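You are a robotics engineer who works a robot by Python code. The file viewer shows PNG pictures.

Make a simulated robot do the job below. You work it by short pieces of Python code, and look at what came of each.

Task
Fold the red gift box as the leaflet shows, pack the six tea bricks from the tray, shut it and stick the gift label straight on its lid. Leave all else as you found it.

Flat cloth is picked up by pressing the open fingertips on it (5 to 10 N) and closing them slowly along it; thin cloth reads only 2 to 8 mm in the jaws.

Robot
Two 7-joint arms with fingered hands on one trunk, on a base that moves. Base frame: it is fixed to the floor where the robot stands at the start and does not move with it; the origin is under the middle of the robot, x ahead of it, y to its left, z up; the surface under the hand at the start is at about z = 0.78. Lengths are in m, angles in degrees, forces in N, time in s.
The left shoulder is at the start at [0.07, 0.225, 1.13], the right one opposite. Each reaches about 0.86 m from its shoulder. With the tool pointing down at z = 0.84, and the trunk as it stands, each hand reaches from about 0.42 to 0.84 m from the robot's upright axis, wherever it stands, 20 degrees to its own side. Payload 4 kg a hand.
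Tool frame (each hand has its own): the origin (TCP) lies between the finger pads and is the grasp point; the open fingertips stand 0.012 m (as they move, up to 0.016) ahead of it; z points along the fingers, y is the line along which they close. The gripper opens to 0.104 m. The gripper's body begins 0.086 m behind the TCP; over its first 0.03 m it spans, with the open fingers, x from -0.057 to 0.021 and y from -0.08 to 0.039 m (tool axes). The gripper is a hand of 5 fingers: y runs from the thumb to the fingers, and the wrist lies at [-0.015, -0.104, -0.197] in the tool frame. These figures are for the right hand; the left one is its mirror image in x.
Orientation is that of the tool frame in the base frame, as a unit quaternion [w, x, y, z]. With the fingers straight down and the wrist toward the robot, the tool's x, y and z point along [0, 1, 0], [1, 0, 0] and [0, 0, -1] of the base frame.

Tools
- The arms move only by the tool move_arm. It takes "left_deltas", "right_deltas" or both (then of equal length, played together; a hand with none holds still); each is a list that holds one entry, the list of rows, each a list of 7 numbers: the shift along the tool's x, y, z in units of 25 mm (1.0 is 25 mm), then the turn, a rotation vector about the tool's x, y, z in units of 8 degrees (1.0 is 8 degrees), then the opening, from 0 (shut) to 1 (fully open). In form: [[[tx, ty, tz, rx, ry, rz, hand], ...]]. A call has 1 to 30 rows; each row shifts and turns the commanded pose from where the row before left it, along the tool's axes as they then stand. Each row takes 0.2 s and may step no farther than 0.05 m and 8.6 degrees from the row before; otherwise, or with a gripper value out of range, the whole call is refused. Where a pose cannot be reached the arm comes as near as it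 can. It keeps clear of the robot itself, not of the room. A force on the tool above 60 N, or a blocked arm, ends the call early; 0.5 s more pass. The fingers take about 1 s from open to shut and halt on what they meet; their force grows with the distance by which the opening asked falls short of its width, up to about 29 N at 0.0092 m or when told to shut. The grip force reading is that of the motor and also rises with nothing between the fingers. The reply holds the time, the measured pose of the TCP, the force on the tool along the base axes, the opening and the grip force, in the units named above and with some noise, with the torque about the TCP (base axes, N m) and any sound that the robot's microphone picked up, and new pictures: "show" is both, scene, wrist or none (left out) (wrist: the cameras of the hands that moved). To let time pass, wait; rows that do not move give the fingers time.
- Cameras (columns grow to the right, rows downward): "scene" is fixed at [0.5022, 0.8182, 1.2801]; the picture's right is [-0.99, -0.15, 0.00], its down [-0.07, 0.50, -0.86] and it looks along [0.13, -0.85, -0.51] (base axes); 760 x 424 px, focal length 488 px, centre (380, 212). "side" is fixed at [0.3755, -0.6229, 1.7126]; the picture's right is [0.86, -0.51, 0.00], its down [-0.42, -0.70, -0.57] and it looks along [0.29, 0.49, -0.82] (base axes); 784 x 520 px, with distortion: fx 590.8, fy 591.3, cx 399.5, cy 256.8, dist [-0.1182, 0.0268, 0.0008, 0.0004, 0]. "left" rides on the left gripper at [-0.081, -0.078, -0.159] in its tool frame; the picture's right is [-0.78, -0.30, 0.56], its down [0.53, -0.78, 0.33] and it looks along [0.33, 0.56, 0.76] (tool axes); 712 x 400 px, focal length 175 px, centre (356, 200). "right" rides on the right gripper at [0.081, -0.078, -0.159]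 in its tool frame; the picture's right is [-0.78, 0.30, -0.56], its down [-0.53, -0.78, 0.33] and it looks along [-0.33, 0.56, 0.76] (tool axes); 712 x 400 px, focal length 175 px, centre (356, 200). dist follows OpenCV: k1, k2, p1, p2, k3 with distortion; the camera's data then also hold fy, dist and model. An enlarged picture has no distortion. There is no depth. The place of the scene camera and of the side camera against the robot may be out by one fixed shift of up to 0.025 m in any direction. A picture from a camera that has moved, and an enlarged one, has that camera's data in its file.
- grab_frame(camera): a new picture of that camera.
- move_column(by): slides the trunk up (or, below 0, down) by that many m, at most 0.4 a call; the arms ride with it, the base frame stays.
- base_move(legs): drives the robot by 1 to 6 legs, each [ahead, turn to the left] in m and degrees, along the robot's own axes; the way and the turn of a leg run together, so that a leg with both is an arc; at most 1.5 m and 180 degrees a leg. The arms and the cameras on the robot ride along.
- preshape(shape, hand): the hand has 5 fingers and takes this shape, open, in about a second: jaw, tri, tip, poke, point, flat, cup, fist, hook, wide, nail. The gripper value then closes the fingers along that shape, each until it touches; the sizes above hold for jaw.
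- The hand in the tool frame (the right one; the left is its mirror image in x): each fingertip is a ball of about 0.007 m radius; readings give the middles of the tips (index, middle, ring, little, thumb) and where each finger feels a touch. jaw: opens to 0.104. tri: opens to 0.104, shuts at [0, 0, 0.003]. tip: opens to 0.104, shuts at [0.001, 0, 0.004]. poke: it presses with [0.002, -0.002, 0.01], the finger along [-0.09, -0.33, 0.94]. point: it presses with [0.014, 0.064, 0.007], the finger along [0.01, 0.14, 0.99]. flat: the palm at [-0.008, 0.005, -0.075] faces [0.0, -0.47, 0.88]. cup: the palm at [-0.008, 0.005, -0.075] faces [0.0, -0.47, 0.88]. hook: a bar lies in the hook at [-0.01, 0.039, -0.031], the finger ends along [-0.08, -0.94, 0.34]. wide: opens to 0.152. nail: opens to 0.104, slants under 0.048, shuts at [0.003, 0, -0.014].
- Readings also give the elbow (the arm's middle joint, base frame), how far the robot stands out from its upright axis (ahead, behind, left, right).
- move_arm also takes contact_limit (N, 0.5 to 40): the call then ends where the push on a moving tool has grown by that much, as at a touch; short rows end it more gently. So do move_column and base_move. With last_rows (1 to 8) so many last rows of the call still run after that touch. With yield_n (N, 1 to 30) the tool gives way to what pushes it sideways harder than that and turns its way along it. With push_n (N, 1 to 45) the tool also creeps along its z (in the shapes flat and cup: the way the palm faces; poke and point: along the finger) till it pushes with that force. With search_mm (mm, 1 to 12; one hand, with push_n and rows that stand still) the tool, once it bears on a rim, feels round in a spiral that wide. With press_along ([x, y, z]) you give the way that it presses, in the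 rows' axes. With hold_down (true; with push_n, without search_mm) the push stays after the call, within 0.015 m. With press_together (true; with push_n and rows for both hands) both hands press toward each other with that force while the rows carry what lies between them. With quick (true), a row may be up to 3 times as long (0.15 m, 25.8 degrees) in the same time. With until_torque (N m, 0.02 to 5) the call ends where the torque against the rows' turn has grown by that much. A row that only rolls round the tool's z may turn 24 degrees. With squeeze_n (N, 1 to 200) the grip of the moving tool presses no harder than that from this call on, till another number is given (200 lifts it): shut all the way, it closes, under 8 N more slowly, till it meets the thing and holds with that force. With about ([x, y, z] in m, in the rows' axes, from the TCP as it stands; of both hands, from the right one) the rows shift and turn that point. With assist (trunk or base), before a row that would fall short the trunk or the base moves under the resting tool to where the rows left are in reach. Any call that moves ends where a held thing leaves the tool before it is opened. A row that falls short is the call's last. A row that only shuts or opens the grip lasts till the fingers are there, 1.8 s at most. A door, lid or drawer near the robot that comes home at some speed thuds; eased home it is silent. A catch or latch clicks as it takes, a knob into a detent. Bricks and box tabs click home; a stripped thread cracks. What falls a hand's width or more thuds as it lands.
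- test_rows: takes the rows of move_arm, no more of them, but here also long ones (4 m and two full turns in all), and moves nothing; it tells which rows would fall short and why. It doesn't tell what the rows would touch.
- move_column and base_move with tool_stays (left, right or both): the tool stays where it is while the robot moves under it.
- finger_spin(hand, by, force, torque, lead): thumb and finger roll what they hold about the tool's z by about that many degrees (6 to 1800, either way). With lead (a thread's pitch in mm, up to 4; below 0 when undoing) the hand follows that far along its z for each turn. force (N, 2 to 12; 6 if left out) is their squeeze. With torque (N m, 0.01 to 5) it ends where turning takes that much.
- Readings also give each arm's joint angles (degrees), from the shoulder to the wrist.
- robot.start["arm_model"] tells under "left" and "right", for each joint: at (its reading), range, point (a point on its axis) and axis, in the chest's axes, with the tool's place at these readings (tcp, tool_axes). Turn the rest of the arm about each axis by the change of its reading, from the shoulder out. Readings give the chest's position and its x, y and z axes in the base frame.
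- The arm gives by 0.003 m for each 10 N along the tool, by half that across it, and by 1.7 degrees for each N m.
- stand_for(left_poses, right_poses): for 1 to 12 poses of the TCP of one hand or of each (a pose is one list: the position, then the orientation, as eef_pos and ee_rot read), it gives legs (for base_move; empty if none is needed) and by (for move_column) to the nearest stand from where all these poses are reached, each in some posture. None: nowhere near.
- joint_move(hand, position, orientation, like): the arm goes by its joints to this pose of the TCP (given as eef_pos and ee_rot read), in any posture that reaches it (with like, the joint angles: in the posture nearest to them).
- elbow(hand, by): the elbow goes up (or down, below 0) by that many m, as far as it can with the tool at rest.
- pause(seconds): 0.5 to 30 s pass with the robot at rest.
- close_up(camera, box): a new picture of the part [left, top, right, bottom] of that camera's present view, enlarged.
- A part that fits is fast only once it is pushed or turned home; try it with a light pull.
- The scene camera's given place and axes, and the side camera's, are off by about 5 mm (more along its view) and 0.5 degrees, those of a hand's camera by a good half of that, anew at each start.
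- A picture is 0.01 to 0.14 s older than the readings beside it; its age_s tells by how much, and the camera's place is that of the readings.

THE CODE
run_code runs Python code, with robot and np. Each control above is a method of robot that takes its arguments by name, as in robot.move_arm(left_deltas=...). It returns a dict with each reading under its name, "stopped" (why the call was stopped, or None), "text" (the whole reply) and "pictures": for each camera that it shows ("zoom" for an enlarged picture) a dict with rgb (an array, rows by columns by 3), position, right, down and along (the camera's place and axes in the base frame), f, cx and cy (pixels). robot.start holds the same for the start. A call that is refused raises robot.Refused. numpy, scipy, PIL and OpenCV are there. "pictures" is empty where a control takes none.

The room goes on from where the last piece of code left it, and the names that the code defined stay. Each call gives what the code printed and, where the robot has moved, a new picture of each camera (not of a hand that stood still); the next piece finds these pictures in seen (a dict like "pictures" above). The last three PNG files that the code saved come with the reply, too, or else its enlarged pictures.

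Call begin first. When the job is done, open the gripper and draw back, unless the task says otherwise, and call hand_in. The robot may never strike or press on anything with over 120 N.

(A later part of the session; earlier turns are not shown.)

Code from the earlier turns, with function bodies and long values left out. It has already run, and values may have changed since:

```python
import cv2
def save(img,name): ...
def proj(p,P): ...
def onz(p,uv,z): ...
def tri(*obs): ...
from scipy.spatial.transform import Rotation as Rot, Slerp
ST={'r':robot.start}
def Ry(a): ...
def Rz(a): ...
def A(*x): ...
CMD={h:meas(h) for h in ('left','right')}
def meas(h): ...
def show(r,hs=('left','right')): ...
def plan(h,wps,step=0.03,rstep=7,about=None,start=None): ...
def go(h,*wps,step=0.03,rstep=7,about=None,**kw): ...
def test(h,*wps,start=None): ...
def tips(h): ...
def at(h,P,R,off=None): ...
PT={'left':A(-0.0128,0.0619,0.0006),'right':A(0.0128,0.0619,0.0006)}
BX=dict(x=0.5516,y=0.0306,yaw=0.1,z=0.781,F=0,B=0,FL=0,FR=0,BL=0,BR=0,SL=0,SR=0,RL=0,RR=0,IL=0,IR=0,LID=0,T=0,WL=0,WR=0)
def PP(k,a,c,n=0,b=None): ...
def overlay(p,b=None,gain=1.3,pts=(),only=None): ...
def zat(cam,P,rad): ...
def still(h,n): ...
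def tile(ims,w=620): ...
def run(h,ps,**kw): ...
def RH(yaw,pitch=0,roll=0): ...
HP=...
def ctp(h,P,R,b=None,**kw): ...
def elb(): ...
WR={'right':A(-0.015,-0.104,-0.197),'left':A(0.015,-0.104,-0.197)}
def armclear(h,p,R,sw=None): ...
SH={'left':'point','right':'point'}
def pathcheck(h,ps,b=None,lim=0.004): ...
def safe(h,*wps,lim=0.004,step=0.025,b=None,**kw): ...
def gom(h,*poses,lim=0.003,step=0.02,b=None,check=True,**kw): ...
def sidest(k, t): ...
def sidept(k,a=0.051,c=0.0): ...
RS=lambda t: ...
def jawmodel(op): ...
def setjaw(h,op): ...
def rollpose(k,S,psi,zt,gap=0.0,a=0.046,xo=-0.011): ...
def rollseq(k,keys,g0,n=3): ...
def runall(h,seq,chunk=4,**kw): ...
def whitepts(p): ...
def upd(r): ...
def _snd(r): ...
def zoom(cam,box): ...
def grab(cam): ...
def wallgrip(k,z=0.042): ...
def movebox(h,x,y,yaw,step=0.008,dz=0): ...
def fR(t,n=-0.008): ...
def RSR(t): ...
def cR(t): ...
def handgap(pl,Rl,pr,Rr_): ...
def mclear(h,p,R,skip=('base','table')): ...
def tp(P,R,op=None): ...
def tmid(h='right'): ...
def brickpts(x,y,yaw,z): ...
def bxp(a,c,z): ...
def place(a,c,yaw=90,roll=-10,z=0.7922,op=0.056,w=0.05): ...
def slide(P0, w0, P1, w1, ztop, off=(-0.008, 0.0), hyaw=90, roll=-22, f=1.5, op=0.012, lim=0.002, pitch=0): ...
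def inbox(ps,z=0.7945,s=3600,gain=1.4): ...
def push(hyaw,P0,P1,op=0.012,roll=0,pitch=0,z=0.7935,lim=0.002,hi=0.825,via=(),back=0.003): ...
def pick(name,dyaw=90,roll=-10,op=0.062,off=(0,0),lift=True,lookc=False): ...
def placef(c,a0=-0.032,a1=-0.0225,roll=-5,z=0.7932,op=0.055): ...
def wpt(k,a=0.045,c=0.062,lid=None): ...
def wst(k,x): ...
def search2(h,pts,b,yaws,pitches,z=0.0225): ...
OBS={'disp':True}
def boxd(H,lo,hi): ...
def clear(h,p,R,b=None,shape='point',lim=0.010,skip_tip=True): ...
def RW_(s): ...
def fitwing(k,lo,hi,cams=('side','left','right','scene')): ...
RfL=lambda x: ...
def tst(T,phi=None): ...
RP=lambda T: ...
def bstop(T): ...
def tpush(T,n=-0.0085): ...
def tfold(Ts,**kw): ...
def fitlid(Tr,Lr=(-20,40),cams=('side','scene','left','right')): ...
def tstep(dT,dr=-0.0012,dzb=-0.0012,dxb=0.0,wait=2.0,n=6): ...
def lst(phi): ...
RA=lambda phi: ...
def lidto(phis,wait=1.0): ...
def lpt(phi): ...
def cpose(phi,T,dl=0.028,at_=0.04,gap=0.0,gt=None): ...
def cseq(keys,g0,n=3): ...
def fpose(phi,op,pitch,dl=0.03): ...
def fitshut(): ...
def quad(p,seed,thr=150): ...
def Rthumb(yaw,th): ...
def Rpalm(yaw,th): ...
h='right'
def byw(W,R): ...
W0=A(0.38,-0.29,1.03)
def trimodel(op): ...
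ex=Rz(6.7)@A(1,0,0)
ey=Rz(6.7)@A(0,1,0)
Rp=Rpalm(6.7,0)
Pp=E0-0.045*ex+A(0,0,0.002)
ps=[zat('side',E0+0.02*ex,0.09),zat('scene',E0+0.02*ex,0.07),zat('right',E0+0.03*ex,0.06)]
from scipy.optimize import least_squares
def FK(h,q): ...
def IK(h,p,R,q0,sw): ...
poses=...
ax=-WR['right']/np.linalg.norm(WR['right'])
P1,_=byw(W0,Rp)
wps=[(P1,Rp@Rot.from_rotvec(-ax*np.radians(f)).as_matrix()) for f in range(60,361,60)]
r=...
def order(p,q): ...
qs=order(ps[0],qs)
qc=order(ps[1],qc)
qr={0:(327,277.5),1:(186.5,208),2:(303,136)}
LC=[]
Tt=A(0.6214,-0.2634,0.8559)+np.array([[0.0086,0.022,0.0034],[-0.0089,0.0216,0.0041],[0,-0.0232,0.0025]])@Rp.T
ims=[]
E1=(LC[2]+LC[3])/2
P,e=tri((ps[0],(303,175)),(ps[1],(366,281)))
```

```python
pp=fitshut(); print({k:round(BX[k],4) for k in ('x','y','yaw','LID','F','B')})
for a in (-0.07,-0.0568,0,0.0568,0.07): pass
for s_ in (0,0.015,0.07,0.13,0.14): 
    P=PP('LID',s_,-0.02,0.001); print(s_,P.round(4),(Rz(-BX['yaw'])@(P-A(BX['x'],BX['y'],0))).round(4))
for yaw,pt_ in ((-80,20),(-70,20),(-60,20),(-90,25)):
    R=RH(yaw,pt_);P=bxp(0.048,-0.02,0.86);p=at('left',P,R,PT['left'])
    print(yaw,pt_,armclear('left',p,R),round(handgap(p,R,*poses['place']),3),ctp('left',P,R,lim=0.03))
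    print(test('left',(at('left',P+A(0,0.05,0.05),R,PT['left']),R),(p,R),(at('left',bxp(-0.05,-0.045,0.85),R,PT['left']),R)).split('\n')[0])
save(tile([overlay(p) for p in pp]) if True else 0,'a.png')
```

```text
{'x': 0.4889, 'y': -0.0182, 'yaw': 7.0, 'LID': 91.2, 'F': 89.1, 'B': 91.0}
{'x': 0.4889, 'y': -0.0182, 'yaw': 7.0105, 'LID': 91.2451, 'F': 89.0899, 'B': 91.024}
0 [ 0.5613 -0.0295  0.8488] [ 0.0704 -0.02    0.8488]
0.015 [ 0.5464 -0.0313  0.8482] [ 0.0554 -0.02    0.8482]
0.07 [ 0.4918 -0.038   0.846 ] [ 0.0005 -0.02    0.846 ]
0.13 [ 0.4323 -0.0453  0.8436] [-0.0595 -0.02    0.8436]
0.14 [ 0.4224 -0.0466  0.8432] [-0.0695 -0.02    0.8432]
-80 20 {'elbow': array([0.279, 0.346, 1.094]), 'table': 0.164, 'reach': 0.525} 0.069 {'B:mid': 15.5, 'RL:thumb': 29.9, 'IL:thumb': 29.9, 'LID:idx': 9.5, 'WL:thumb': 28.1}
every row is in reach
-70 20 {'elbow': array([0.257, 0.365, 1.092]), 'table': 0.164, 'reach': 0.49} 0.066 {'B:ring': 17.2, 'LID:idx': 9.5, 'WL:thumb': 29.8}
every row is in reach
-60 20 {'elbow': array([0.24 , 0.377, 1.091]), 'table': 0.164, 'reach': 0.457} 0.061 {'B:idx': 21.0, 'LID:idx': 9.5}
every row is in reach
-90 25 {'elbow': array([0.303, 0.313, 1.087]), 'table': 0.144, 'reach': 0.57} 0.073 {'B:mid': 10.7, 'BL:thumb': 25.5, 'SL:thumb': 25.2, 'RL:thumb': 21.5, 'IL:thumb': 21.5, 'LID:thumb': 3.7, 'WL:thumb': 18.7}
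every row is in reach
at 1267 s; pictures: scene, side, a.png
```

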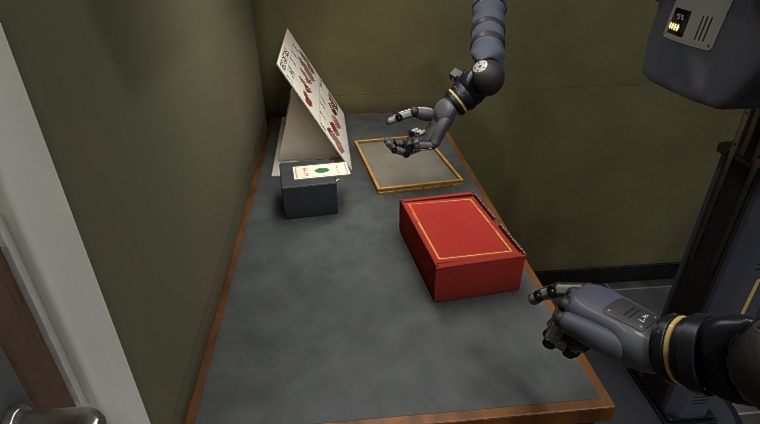

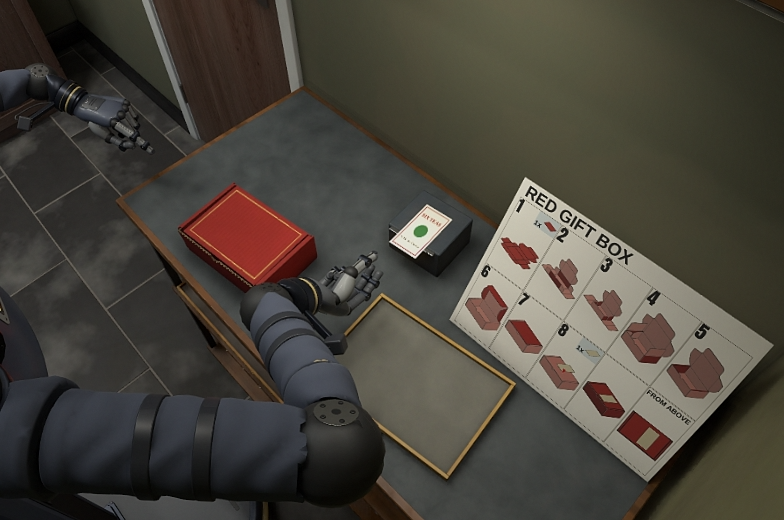

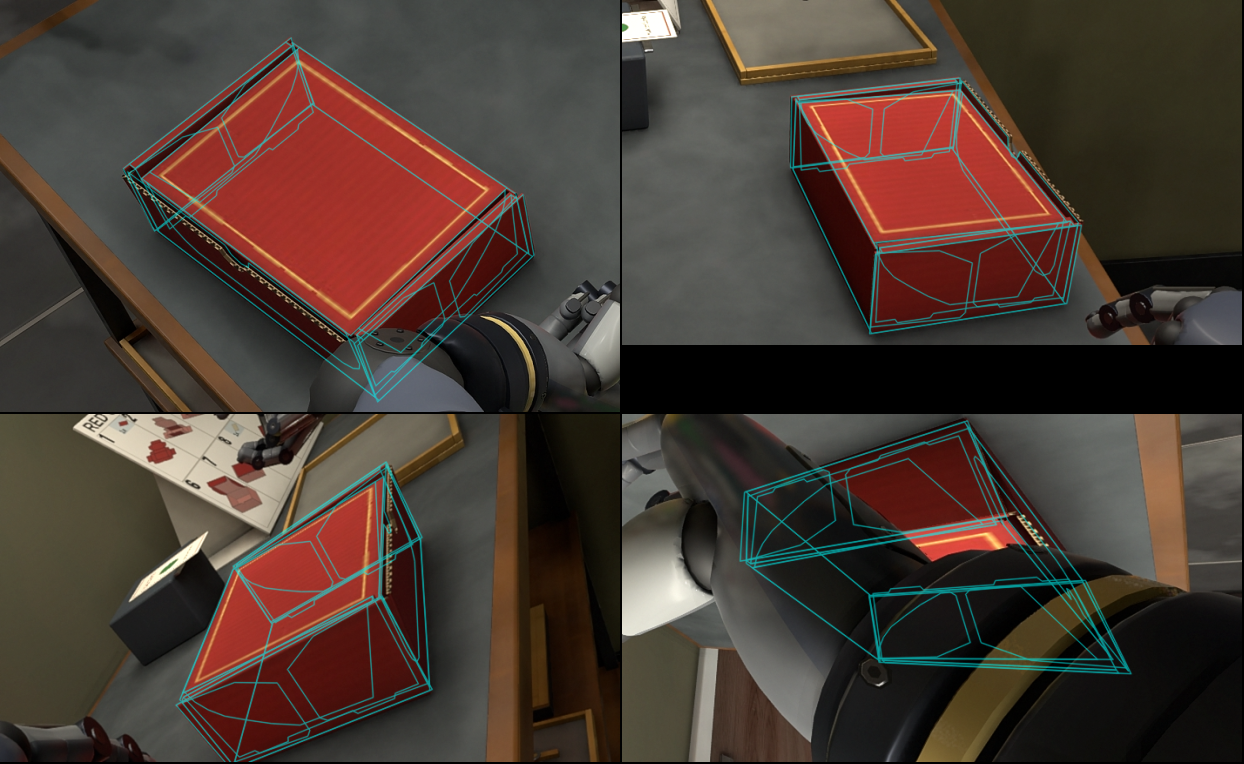

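```python
def goldquad(p,guess):
    im=p['rgb'].astype(float);g=np.clip(im[...,1]-0.35*im[...,0]-10,0,None)*(im[...,0]>im[...,2]+40)
    uv=proj(p,np.array(guess));L=[]
    for i in range(4):
        a,b=uv[i],uv[(i+1)%4];d=(b-a)/np.linalg.norm(b-a);n=A(-d[1],d[0]);pts=[]
        for t in np.linspace(0.12,0.88,40):
            c=a+(b-a)*t;s=np.arange(-7,7.01,0.5);Q=(c+s[:,None]*n).astype(np.float32)
            v=cv2.remap(g.astype(np.float32),Q[None,:,0],Q[None,:,1],cv2.INTER_LINEAR)[0]
            if v.max()>25:
                w=np.clip(v-0.5*v.max(),0,None);pts.append(c+n*(w@s)/w.sum())
        pts=np.array(pts)
        for _ in range(3):
            c0=pts.mean(0);v=np.linalg.svd(pts-c0)[2];r=np.abs((pts-c0)@v[1]);pts=pts[r<max(0.7,2*np.median(r))]
        L.append((c0,v[0]))
    out=[]
    for i in range(4):
        (c1,v1),(c2,v2)=L[i-1],L[i];t=np.linalg.solve(np.stack([v1,-v2],1),c2-c1);out.append(c1+t[0]*v1)
    return np.array(out)
def inb(P): return Rz(-BX['yaw'])@(np.array(P)-A(BX['x'],BX['y'],0))
G=[bxp(0.059,0.088,0.848),bxp(0.059,-0.088,0.848),bxp(-0.059,-0.088,0.844),bxp(-0.059,0.088,0.844)]
for it in range(2):
    g0=goldquad(pp[0],G);g1=goldquad(pp[1],G);T=[tri((pp[0],g0[i]),(pp[1],g1[i])) for i in range(4)];G=[t[0] for t in T]
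for P,e in T: print(P.round(4),inb(P).round(4),np.round(e,4))
G=np.array(G);print(inb(G.mean(0)).round(4), np.degrees(np.arctan2(*((G[0]+G[3]-G[1]-G[2])[[1,0]])))-90, np.degrees(np.arctan2(*((G[0]+G[1]-G[2]-G[3])[[1,0]]))))
ims=[]
for p,g in ((pp[0],g0),(pp[1],g1)):
    im=p['rgb'].copy()
    for u in g: cv2.circle(im,tuple(int(round(x)) for x in u),3,(0,255,0),1)
    ims.append(im)
save(ims[0],'a.png');save(ims[1],'b.png')
```

```text
[0.5389 0.0766 0.8504] [0.0612 0.088  0.8504] [0.0003 0.0003]
[ 0.5607 -0.0991  0.8501] [ 0.0614 -0.089   0.8501] [0.0005 0.0005]
[ 0.4405 -0.1139  0.8459] [-0.0598 -0.0891  0.8459] [0.0005 0.0005]
[0.4186 0.0614 0.8462] [-0.0601  0.0876  0.8462] [0.0003 0.0003]
[ 0.0007 -0.0006  0.8482] 7.093570770454264 7.114612282345451
at 1267 s; pictures: a.png, b.png
```

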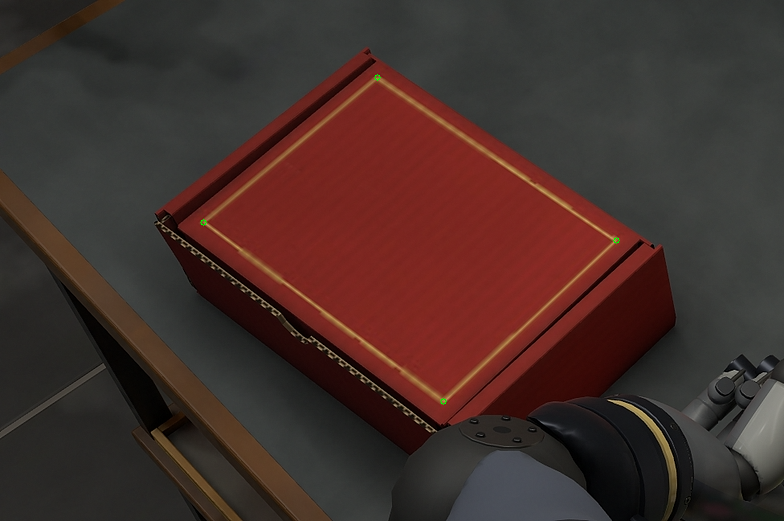

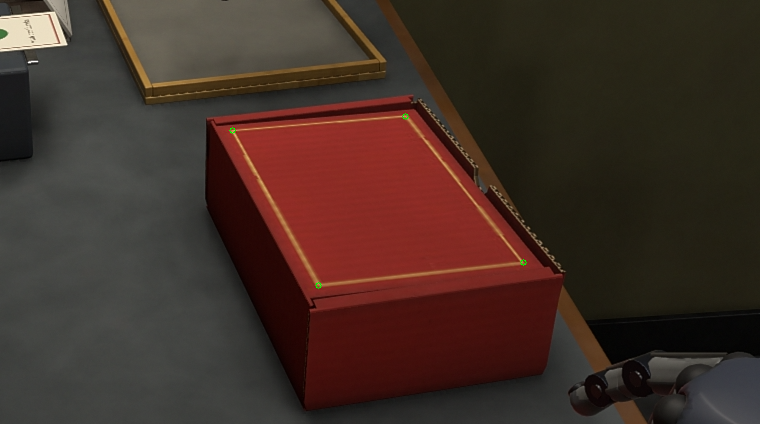

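```python
GF=G.copy()
Er=A(0.667,-0.2585,0.857)
Pk=Er+0.0065*ex
OBS['disp']=False
gom(h,(Pp+A(0,0,0.02)-0.02*ex,Rp),(Er-0.03*ex,Rp),step=0.02); run(h,still(h,2),quiet=True); show(ST['r'],(h,)); print(ST['r']['right_joint angles']); elb()
r=go(h,(Pk,Rp),step=0.005,contact_limit=3)
r=go(h,(None,None,0.014/0.104),quiet=True); run(h,still(h,3)); 
print(((tips(h)-meas(h)[0])@meas(h)[1]).round(4))
ps=[zat('side',Er+0.02*ex,0.07),zat('scene',Er+0.01*ex,0.05),zat('right',Er+0.02*ex,0.05)]
for p,n in zip(ps,'abc'): save(p['rgb'],n+'.png')
```

```text
t=1268.9 stopped=None
  r p=[ 0.6376 -0.2626  0.8547] err=[ 0.3 -0.6 -2.3] 0.4deg F=[0.3 0.8 0.2] op=0.0303 gf=0.0
  | left_mean force: [-0.12, -0.21, -0.13]
  | right_mean force: [0.13, -0.05, 0.11]
  | right joints allow a turn about the tool's z of: [230.0, -150.0]
  | stops so far: 1
[74.0, 35.1, -118.7, 93.4, 1.8, -48.2, -71.7]
elbows [0.071 0.44  1.101] [ 0.329 -0.492  1.145]
t=1270.9 stopped=None
  r p=[ 0.6745 -0.2583  0.855 ] err=[ 1.1 -0.6 -2. ] 0.2deg F=[-0.2 -0.3 -0.1] op=0.0303 gf=0.1
  | right joints allow a turn about the tool's z of: [240.0, -160.0]
  | stops so far: 1
t=1272.9 stopped=None
  r p=[ 0.6742 -0.2585  0.8549] err=[ 0.7 -0.8 -2.1] 0.2deg F=[ 0.2 -0.4  0.4] op=0.0133 gf=0.2
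  | left_mean force: [0.26, -0.18, -0.04]
  | right_mean force: [0.0, 0.01, 0.11]
  | right joints allow a turn about the tool's z of: [240.0, -160.0]
  | stops so far: 1
[[ 0.0075  0.0141  0.0034]
 [-0.009   0.0139  0.0039]
 [-0.0247 -0.0065 -0.0554]
 [-0.0364 -0.0085 -0.0619]
 [ 0.0001 -0.0163  0.0032]]
at 1273 s; pictures: scene, right, side, a.png, b.png, c.png
```

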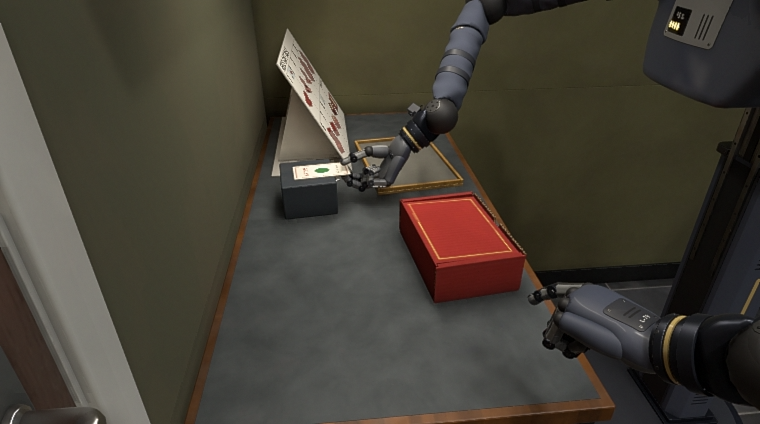

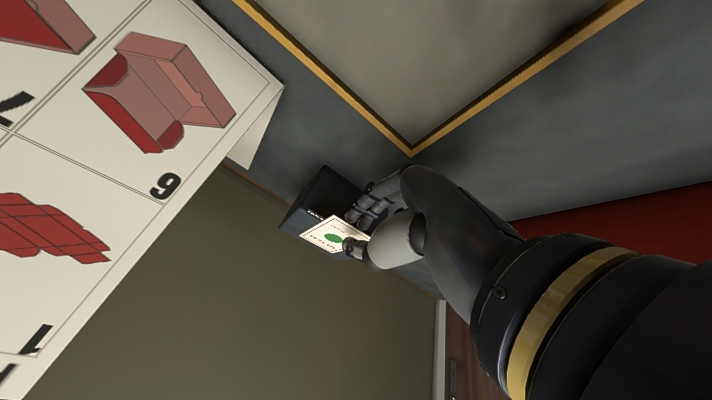

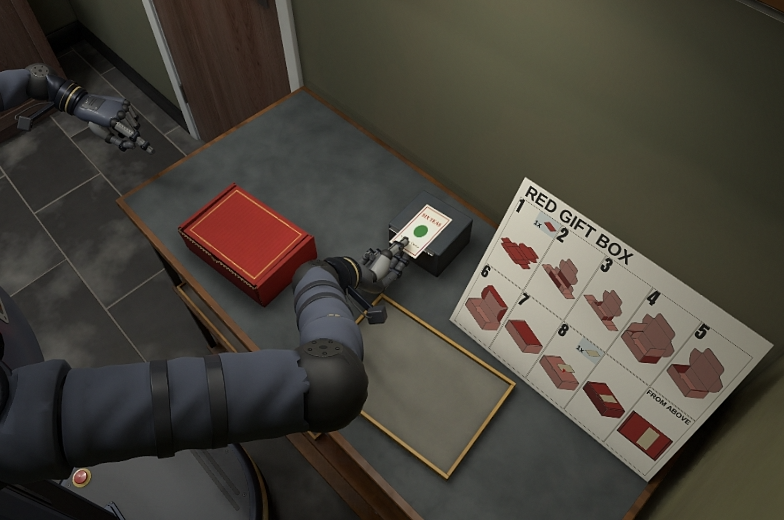

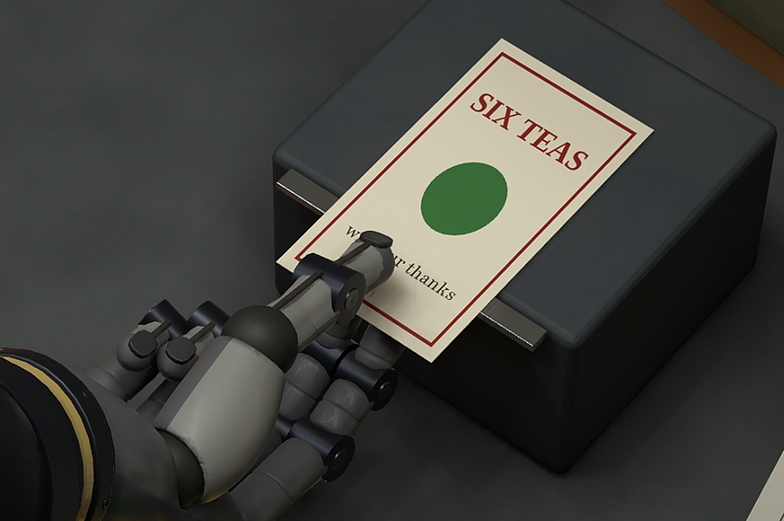

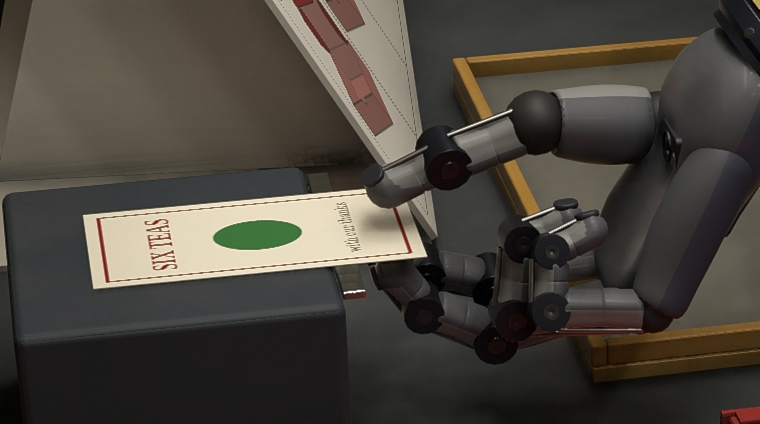

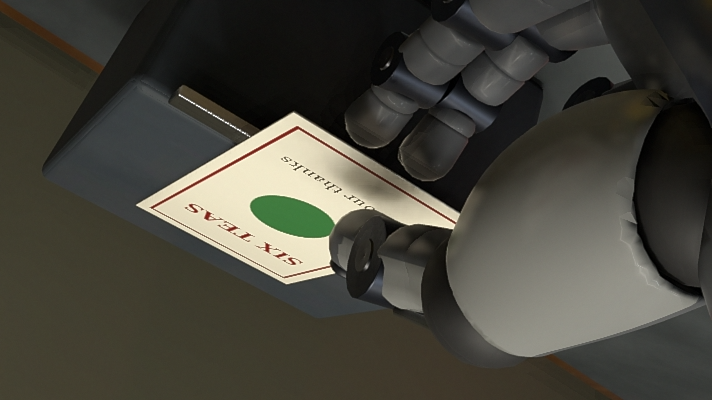

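```python
go(h,(Pk+A(0,0,0.0022),Rp),quiet=True); run(h,still(h,2),quiet=True)
r=run(h,[(CMD[h][0],CMD[h][1],g) for g in (0.09,0.06,0.03,0.0,0.0,0.0,0.0)],squeeze_n=7)
print(((tips(h)-meas(h)[0])@meas(h)[1]).round(4)); print([l for l in r['text'].split('\n') if 'touch' in l or 'feel' in l])
ps=[zat('side',Er+0.03*ex,0.07),zat('scene',Er+0.03*ex,0.05),zat('right',Er+0.02*ex,0.05)]
for p,n in zip(ps,'abc'): save(p['rgb'],n+'.png')
```

```text
t=1276.9 stopped=None
  r p=[ 0.6732 -0.2576  0.8572] err=[-0.2  0.2 -2. ] 0.4deg F=[-0.4  0.1  0.4] op=0.0021 gf=6.9
  | left_mean force: [0.26, -0.1, 0.1]
  | right_mean force: [0.2, 0.11, 0.12]
  | right_touch: [[0.0078, 0.0027, 0.0033], [-0.009, 0.0029, 0.0028], -, -, [0.0001, 0.001, 0.0018]]
  | right joints allow a turn about the tool's z of: [240.0, -160.0]
  | stops so far: 1
[[ 0.008   0.0082  0.0036]
 [-0.0092  0.0073  0.0029]
 [-0.0245 -0.0063 -0.0635]
 [-0.0356 -0.0062 -0.0701]
 [ 0.0001 -0.0048  0.002 ]]
['right_touch: [[0.0078, 0.0027, 0.0033], [-0.009, 0.0029, 0.0028], -, -, [0.0001, 0.001, 0.0018]]']
at 1277 s; pictures: scene, right, side, a.png, b.png, c.png
```

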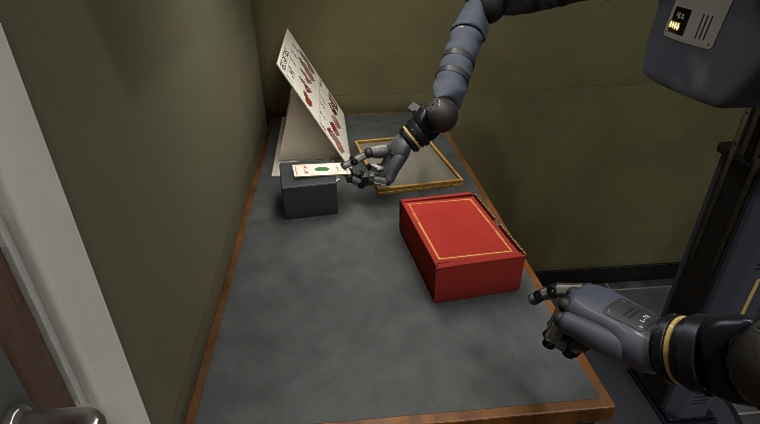

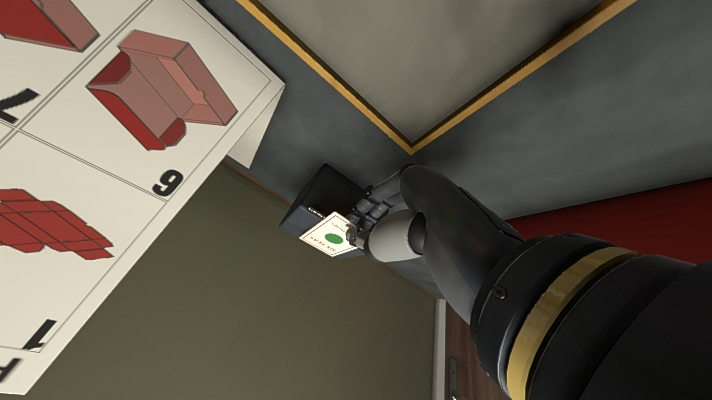

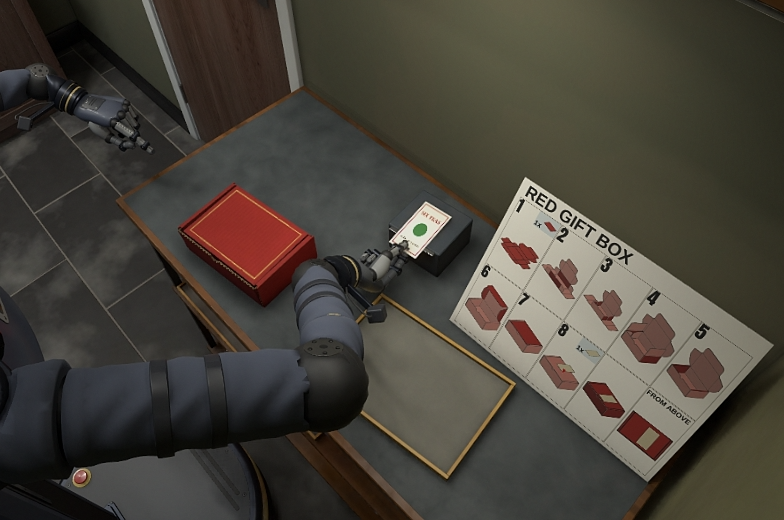

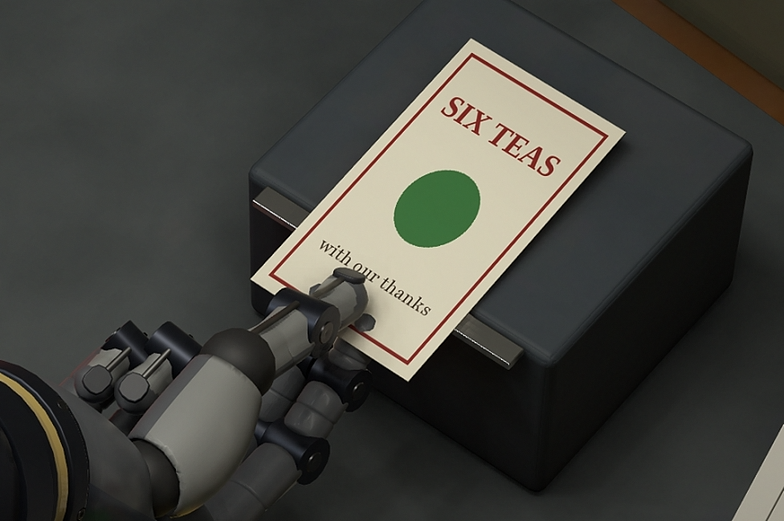

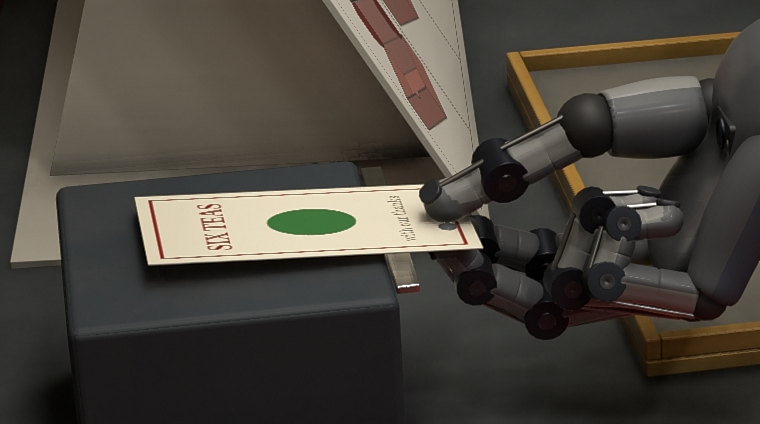

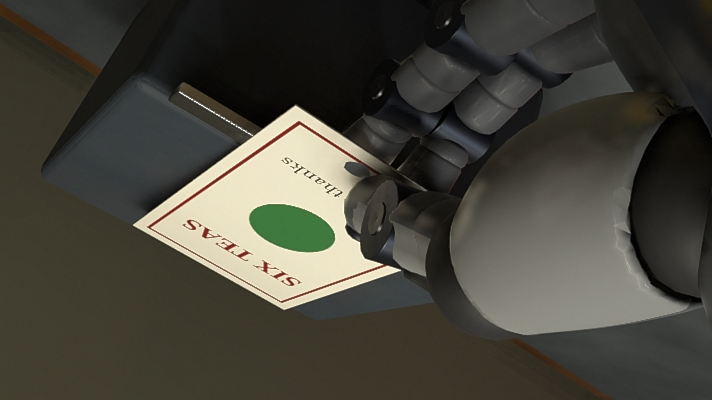

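```python
r=go(h,(Pk+A(0,0,0.012),Rp),step=0.003,contact_limit=4)
r=go(h,(Pk+A(0,0,0.05)-0.01*ex,Rp),step=0.006); run(h,still(h,3))
def labq(c):
    ps=[zat('side',c,0.08),zat('scene',c,0.06),zat('right',c,0.06)]
    for p,n in zip(ps,'abc'): save(p['rgb'],n+'.png')
    return ps
ps=labq(meas(h)[0]+0.04*ex)
```

```text
t=1278.0 stopped=None
  r p=[ 0.6743 -0.2593  0.8654] err=[ 0.8 -1.5 -3.6] 0.3deg F=[-0.4 -0.5  0.8] op=0.0018 gf=6.9
  | right_touch: [[0.008, 0.0027, 0.0031], [-0.0088, 0.0023, 0.0031], -, -, [0.0001, 0.0013, 0.0019]]
  | right joints allow a turn about the tool's z of: [250.0, -160.0]
  | stops so far: 1
t=1279.7 stopped=None
  r p=[ 0.6644 -0.2587  0.9054] err=[ 0.9  0.2 -1.6] 0.4deg F=[ 0.4  0.  -0.1] op=0.0018 gf=6.6
  | right_touch: [[0.0081, 0.0013, 0.0028], [-0.0087, 0.0023, 0.0039], -, -, [0.0, 0.0018, 0.0015]]
  | right joints allow a turn about the tool's z of: [250.0, -150.0]
  | stops so far: 1
t=1280.4 stopped=None
  r p=[ 0.6645 -0.2587  0.9049] err=[ 1.   0.2 -2.1] 0.4deg F=[-0.9  0.7  0.8] op=0.0018 gf=6.6
  | left_mean force: [-0.06, -0.12, -0.09]
  | right_mean force: [-0.04, -0.24, 0.48]
  | right_touch: [[0.0077, 0.0023, 0.0027], [-0.0092, 0.0019, 0.0029], -, -, [-0.0005, 0.0006, 0.0022]]
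  | right joints allow a turn about the tool's z of: [250.0, -150.0]
  | stops so far: 1
at 1280 s; pictures: scene, right, side, a.png, b.png, c.png
```

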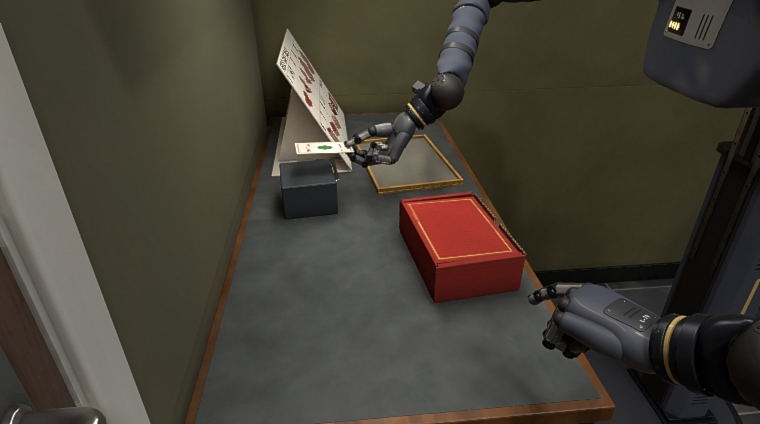

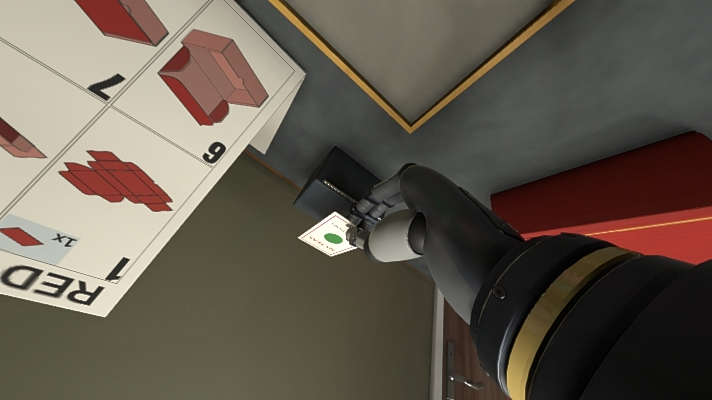

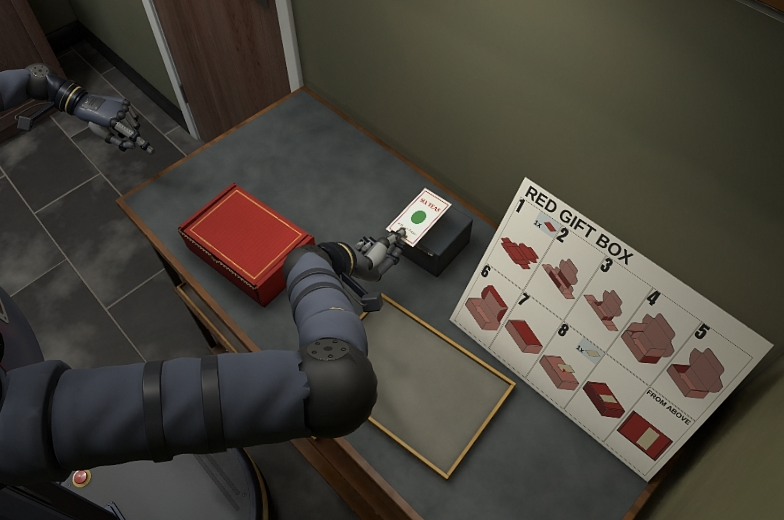

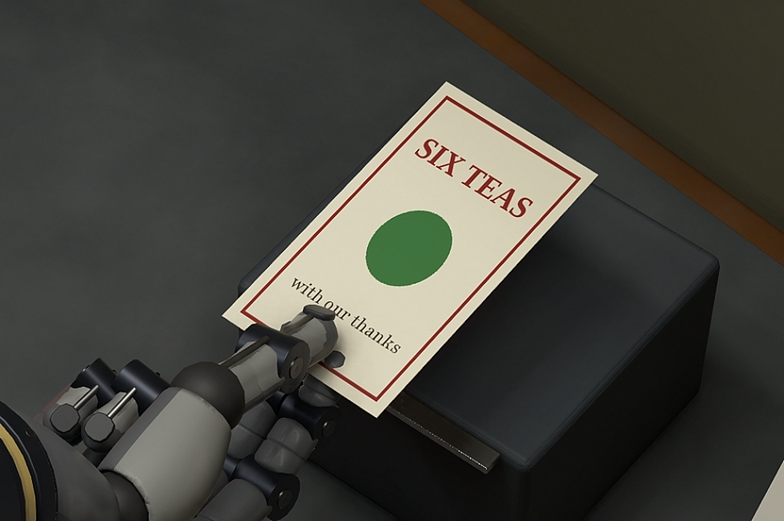

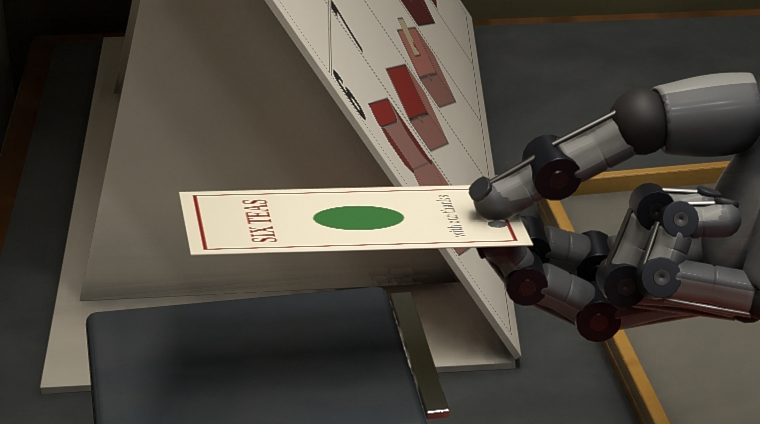

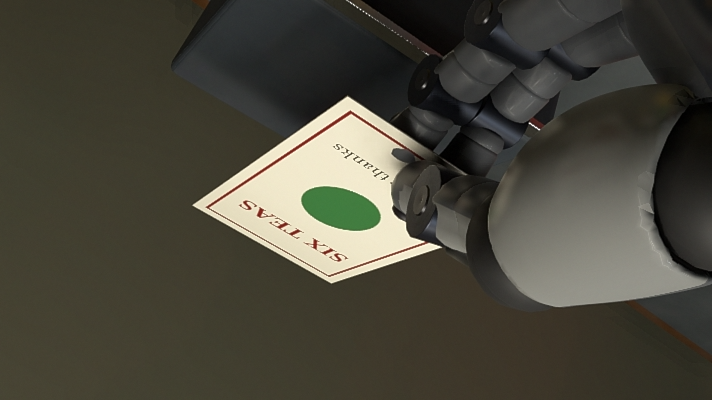

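```python
LW,LL=0.0597,0.1136
LM=np.array([[LL/2,LW/2,0],[LL/2,-LW/2,0],[-LL/2,-LW/2,0],[-LL/2,LW/2,0]])
def labfit(obs,x0):
    # obs: list of (pic, corner index, uv); x: centre + rotvec
    def f(x):
        C=LM@Rot.from_rotvec(x[3:]).as_matrix().T+x[:3]
        return np.concatenate([(proj(p,C[i])[0]-uv)*((C[i]-p['position'])@p['along'])/p['f']*1000 for p,i,uv in obs])
    s=least_squares(f,x0);return s.x[:3],Rot.from_rotvec(s.x[3:]).as_matrix(),np.abs(s.fun).max()
obs=[(ps[0],0,(445.5,81.5)),(ps[0],1,(598,175)),(ps[0],2,(377,417.5)),(ps[0],3,(221.5,315)),(ps[1],0,(190,254.5)),(ps[1],1,(179,192.5)),(ps[1],3,(532,244.5))]
c,Rl,e=labfit(obs,np.r_[meas(h)[0]+0.05*ex,0,0,0.12]);print(c,Rot.from_matrix(Rl).as_euler('ZYX',degrees=True),e)
pm,Rm=meas(h);cT=Rm.T@(c-pm);RT=Rm.T@Rl;print(cT,RT.round(3))
obs=[(ps[2],0,(332.5,283)),(ps[2],1,(192,205.5)),(ps[2],2,(348,96))]
c2,Rl2,e=labfit(obs,np.r_[c,Rot.from_matrix(Rl).as_rotvec()]);print(c2,Rot.from_matrix(Rl2).as_euler('ZYX',degrees=True),e)
PS0=ps
```

```text
[ 0.7139 -0.2528  0.905 ] [ 6.8195 -3.9258  2.2751] 0.47955587294720553
[-0.0005 -0.0001  0.0497] [[-0.009 -0.999  0.036]
 [-0.07  -0.035 -0.997]
 [ 0.998 -0.011 -0.069]]
[ 0.7108 -0.256   0.9077] [ 7.1951 -4.0861  1.5331] 1.0599426251163614e-13
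at 1280 s; pictures: none, as the robot has not moved
```

```python
HP['tri']=trimodel(0.002)
lx=(GF[0]+GF[1]-GF[2]-GF[3]);lx/=np.linalg.norm(lx);ly=(GF[0]+GF[3]-GF[1]-GF[2]);ly-=lx*(ly@lx);ly/=np.linalg.norm(ly);ln=np.cross(lx,ly);RLID=np.stack([lx,ly,ln],1);CL=GF.mean(0)
print(CL,Rot.from_matrix(RLID).as_euler('ZYX',degrees=True))
FE=CL+lx*(LL/2)+ly*(-0.0197)
def labpose(tilt,up,da=0,dc=0):
    Rl=RLID@Ry(tilt);c=FE+lx*da+ly*dc+A(0,0,up)-Rl@A(LL/2,0,0)
    R=Rl@RT.T;return c-R@cT,R
for t in (18,20,22,24):
    w=labpose(t,0);print(t,w[0].round(4),clear(h,*w,shape='tri',lim=0.02,skip_tip=False))
wps=[(A(0.60,-0.20,0.94),Rpalm(7,8)),labpose(15,0.06),labpose(22,0.025)]
print(test(h,*wps,labpose(22,0)).split('\n')[0])
r=gom(h,*wps,step=0.015,rstep=3); run(h,still(h,3)); print(ST['r']['right_joint angles']); elb()
ps=labq(CL-0.02*ly+A(0,0,0.03))
```

```text
[ 0.4897 -0.0188  0.8482] [ 7.1146 -1.9677  0.0938]
18 [ 0.4479 -0.0438  0.8827] {'F:mid': 6.1, 'LID:mid': 10.8, 'T:mid': 10.9}
20 [ 0.449  -0.0437  0.8862] {'F:mid': 10.6, 'LID:mid': 15.1, 'T:mid': 15.3}
22 [ 0.4504 -0.0435  0.8897] {'F:mid': 15.1, 'LID:mid': 19.3, 'T:mid': 19.7}
24 [ 0.4518 -0.0433  0.8931] {'F:mid': 19.7}
every row is in reach
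t=1286.7 stopped=None
  r p=[ 0.4526 -0.0428  0.9146] err=[ 2.3  0.7 -0.1] 0.5deg F=[ 0.3 -0.5 -0.1] op=0.0000 gf=7.0
  | left_mean force: [0.22, 0.14, -0.13]
  | right_mean force: [0.05, 0.03, -0.18]
  | right_touch: [[0.0095, 0.0009, 0.0033], [-0.0078, 0.0026, 0.0048], -, -, [-0.0004, 0.0017, 0.0036]]
  | right joints allow a turn about the tool's z of: [210.0, -60.0]
  | stops so far: 1
[81.5, 5.2, -109.7, 110.4, 46.0, -83.0, -73.2]
elbows [0.071 0.436 1.105] [ 0.386 -0.327  1.178]
at 1287 s; pictures: scene, right, side, a.png, b.png, c.png
```

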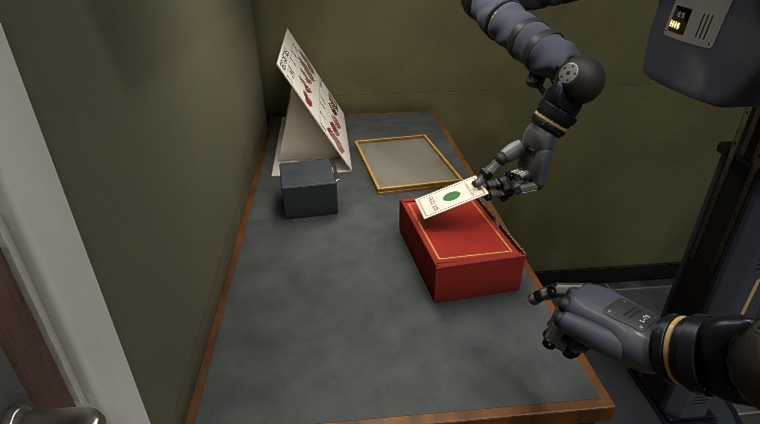

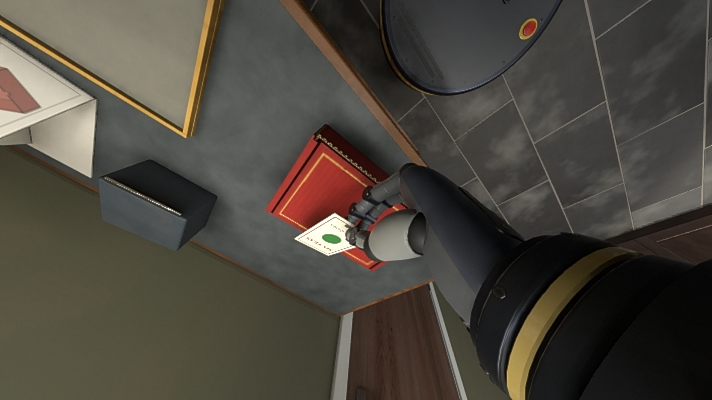

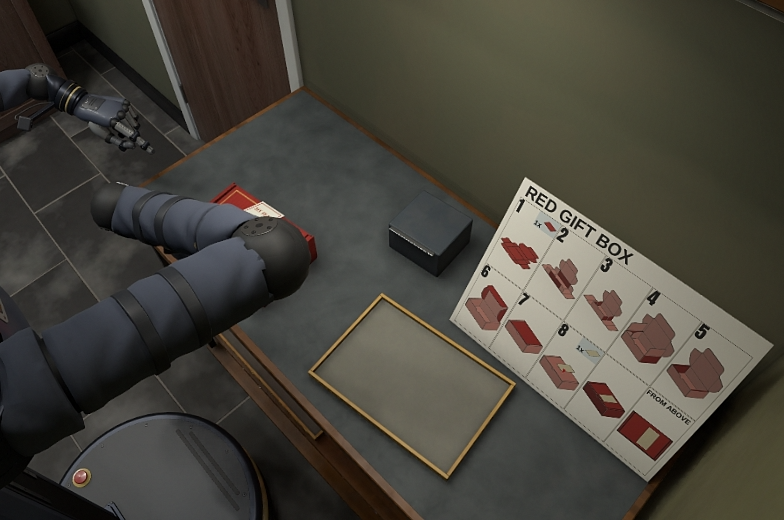

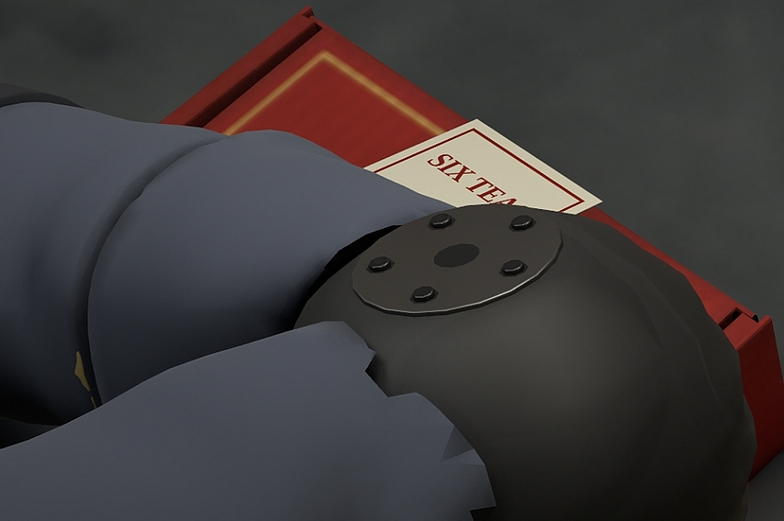

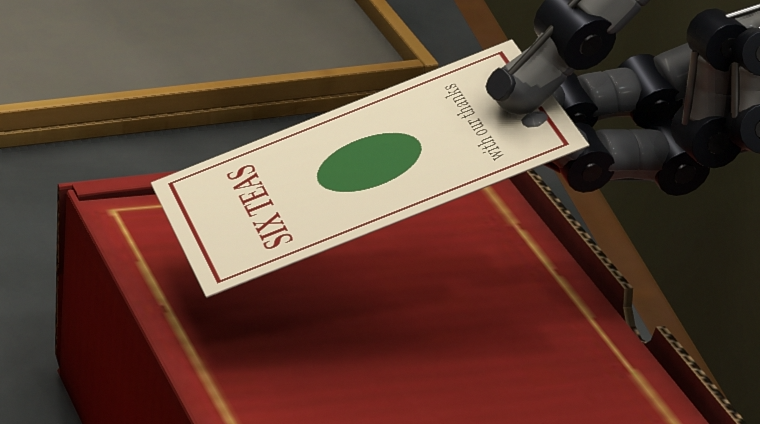

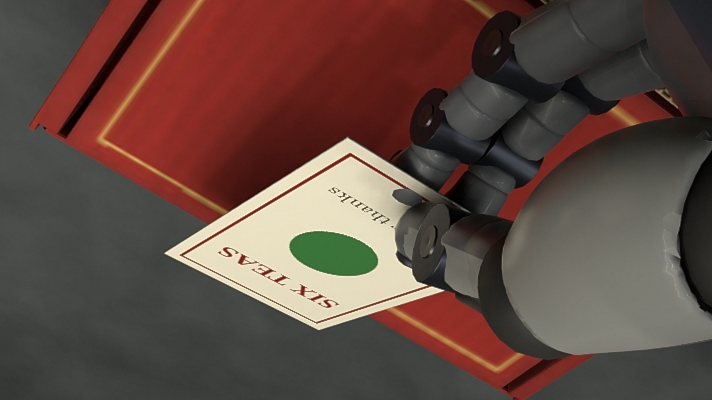

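```python
obs=[(ps[0],0,(476,118.5)),(ps[0],1,(603,202)),(ps[1],0,(206,296)),(ps[1],1,(151,183)),(ps[1],2,(513,39.5)),(ps[1],3,(590,144))]
pm,Rm=meas(h)
def rep(c,Rl,e=0):
    C=LM@Rl.T+c;Q=(C-CL)@RLID
    print('corners in lid frame mm',(Q*1000).round(1).tolist(),'ypr',Rot.from_matrix(RLID.T@Rl).as_euler('ZYX',degrees=True).round(1),'err',round(e,2))
c,Rl,e=labfit(obs,np.r_[pm+Rm@cT,Rot.from_matrix(Rm@RT).as_rotvec()]);rep(c,Rl,e);rep(pm+Rm@cT,Rm@RT)
r=upd(robot.elbow(hand='right',by=-0.15)); elb(); print(ST['r']['right_joint angles'])
RLp=RH(-70,20)
SH['left']='point'
r=safe('left',(bxp(0.04,0.16,0.91),RLp),(bxp(0.055,0.075,0.895),RLp),step=0.03)
print(handgap(*meas('left'),*meas('right')))
def lab4(c=None):
    c=CL-0.02*ly+A(0,0,0.025) if c is None else c
    ps=[zat('side',c,0.08),zat('scene',c,0.06),zat('left',c,0.07),zat('right',c,0.07)]
    for p,n in zip(ps,'abc'): save(p['rgb'],n+'.png')
    return ps
ps=lab4(); show(ST['r'])
```

```text
corners in lid frame mm [[61.4, 7.2, 24.9], [60.2, -52.4, 28.5], [-45.7, -47.8, 69.3], [-44.5, 11.8, 65.7]] ypr [-2.5 21.  -3.8] err 0.46
corners in lid frame mm [[60.2, 10.6, 25.4], [60.1, -49.1, 24.9], [-45.4, -49.1, 67.1], [-45.2, 10.6, 67.6]] ypr [-0.  21.8  0.5] err 0
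elbows [0.07  0.438 1.103] [ 0.325 -0.345  1.033]
[52.2, 8.5, -82.7, 110.4, 25.1, -101.5, -98.8]
0.11535908190308591
t=1290.0 stopped=None
  l p=[0.5271 0.1228 0.8755] err=[0.6 0.6 1.1] 0.5deg F=[-0.3  0.2 -0.2] op=0.0001 gf=0.1
  r p=[ 0.4516 -0.0432  0.9139] err=[ 1.3  0.3 -0.8] 0.5deg F=[-0.3  0.3 -0.4] op=0.0000 gf=7.2
  | right_touch: [[0.0087, 0.0007, 0.0035], [-0.0094, 0.0008, 0.0031], -, -, [0.0004, 0.0005, 0.0038]]
  | left joints allow a turn about the tool's z of: [130.0, -150.0]
  | stops so far: 1
at 1290 s; pictures: scene, left, side, a.png, b.png, c.png
```

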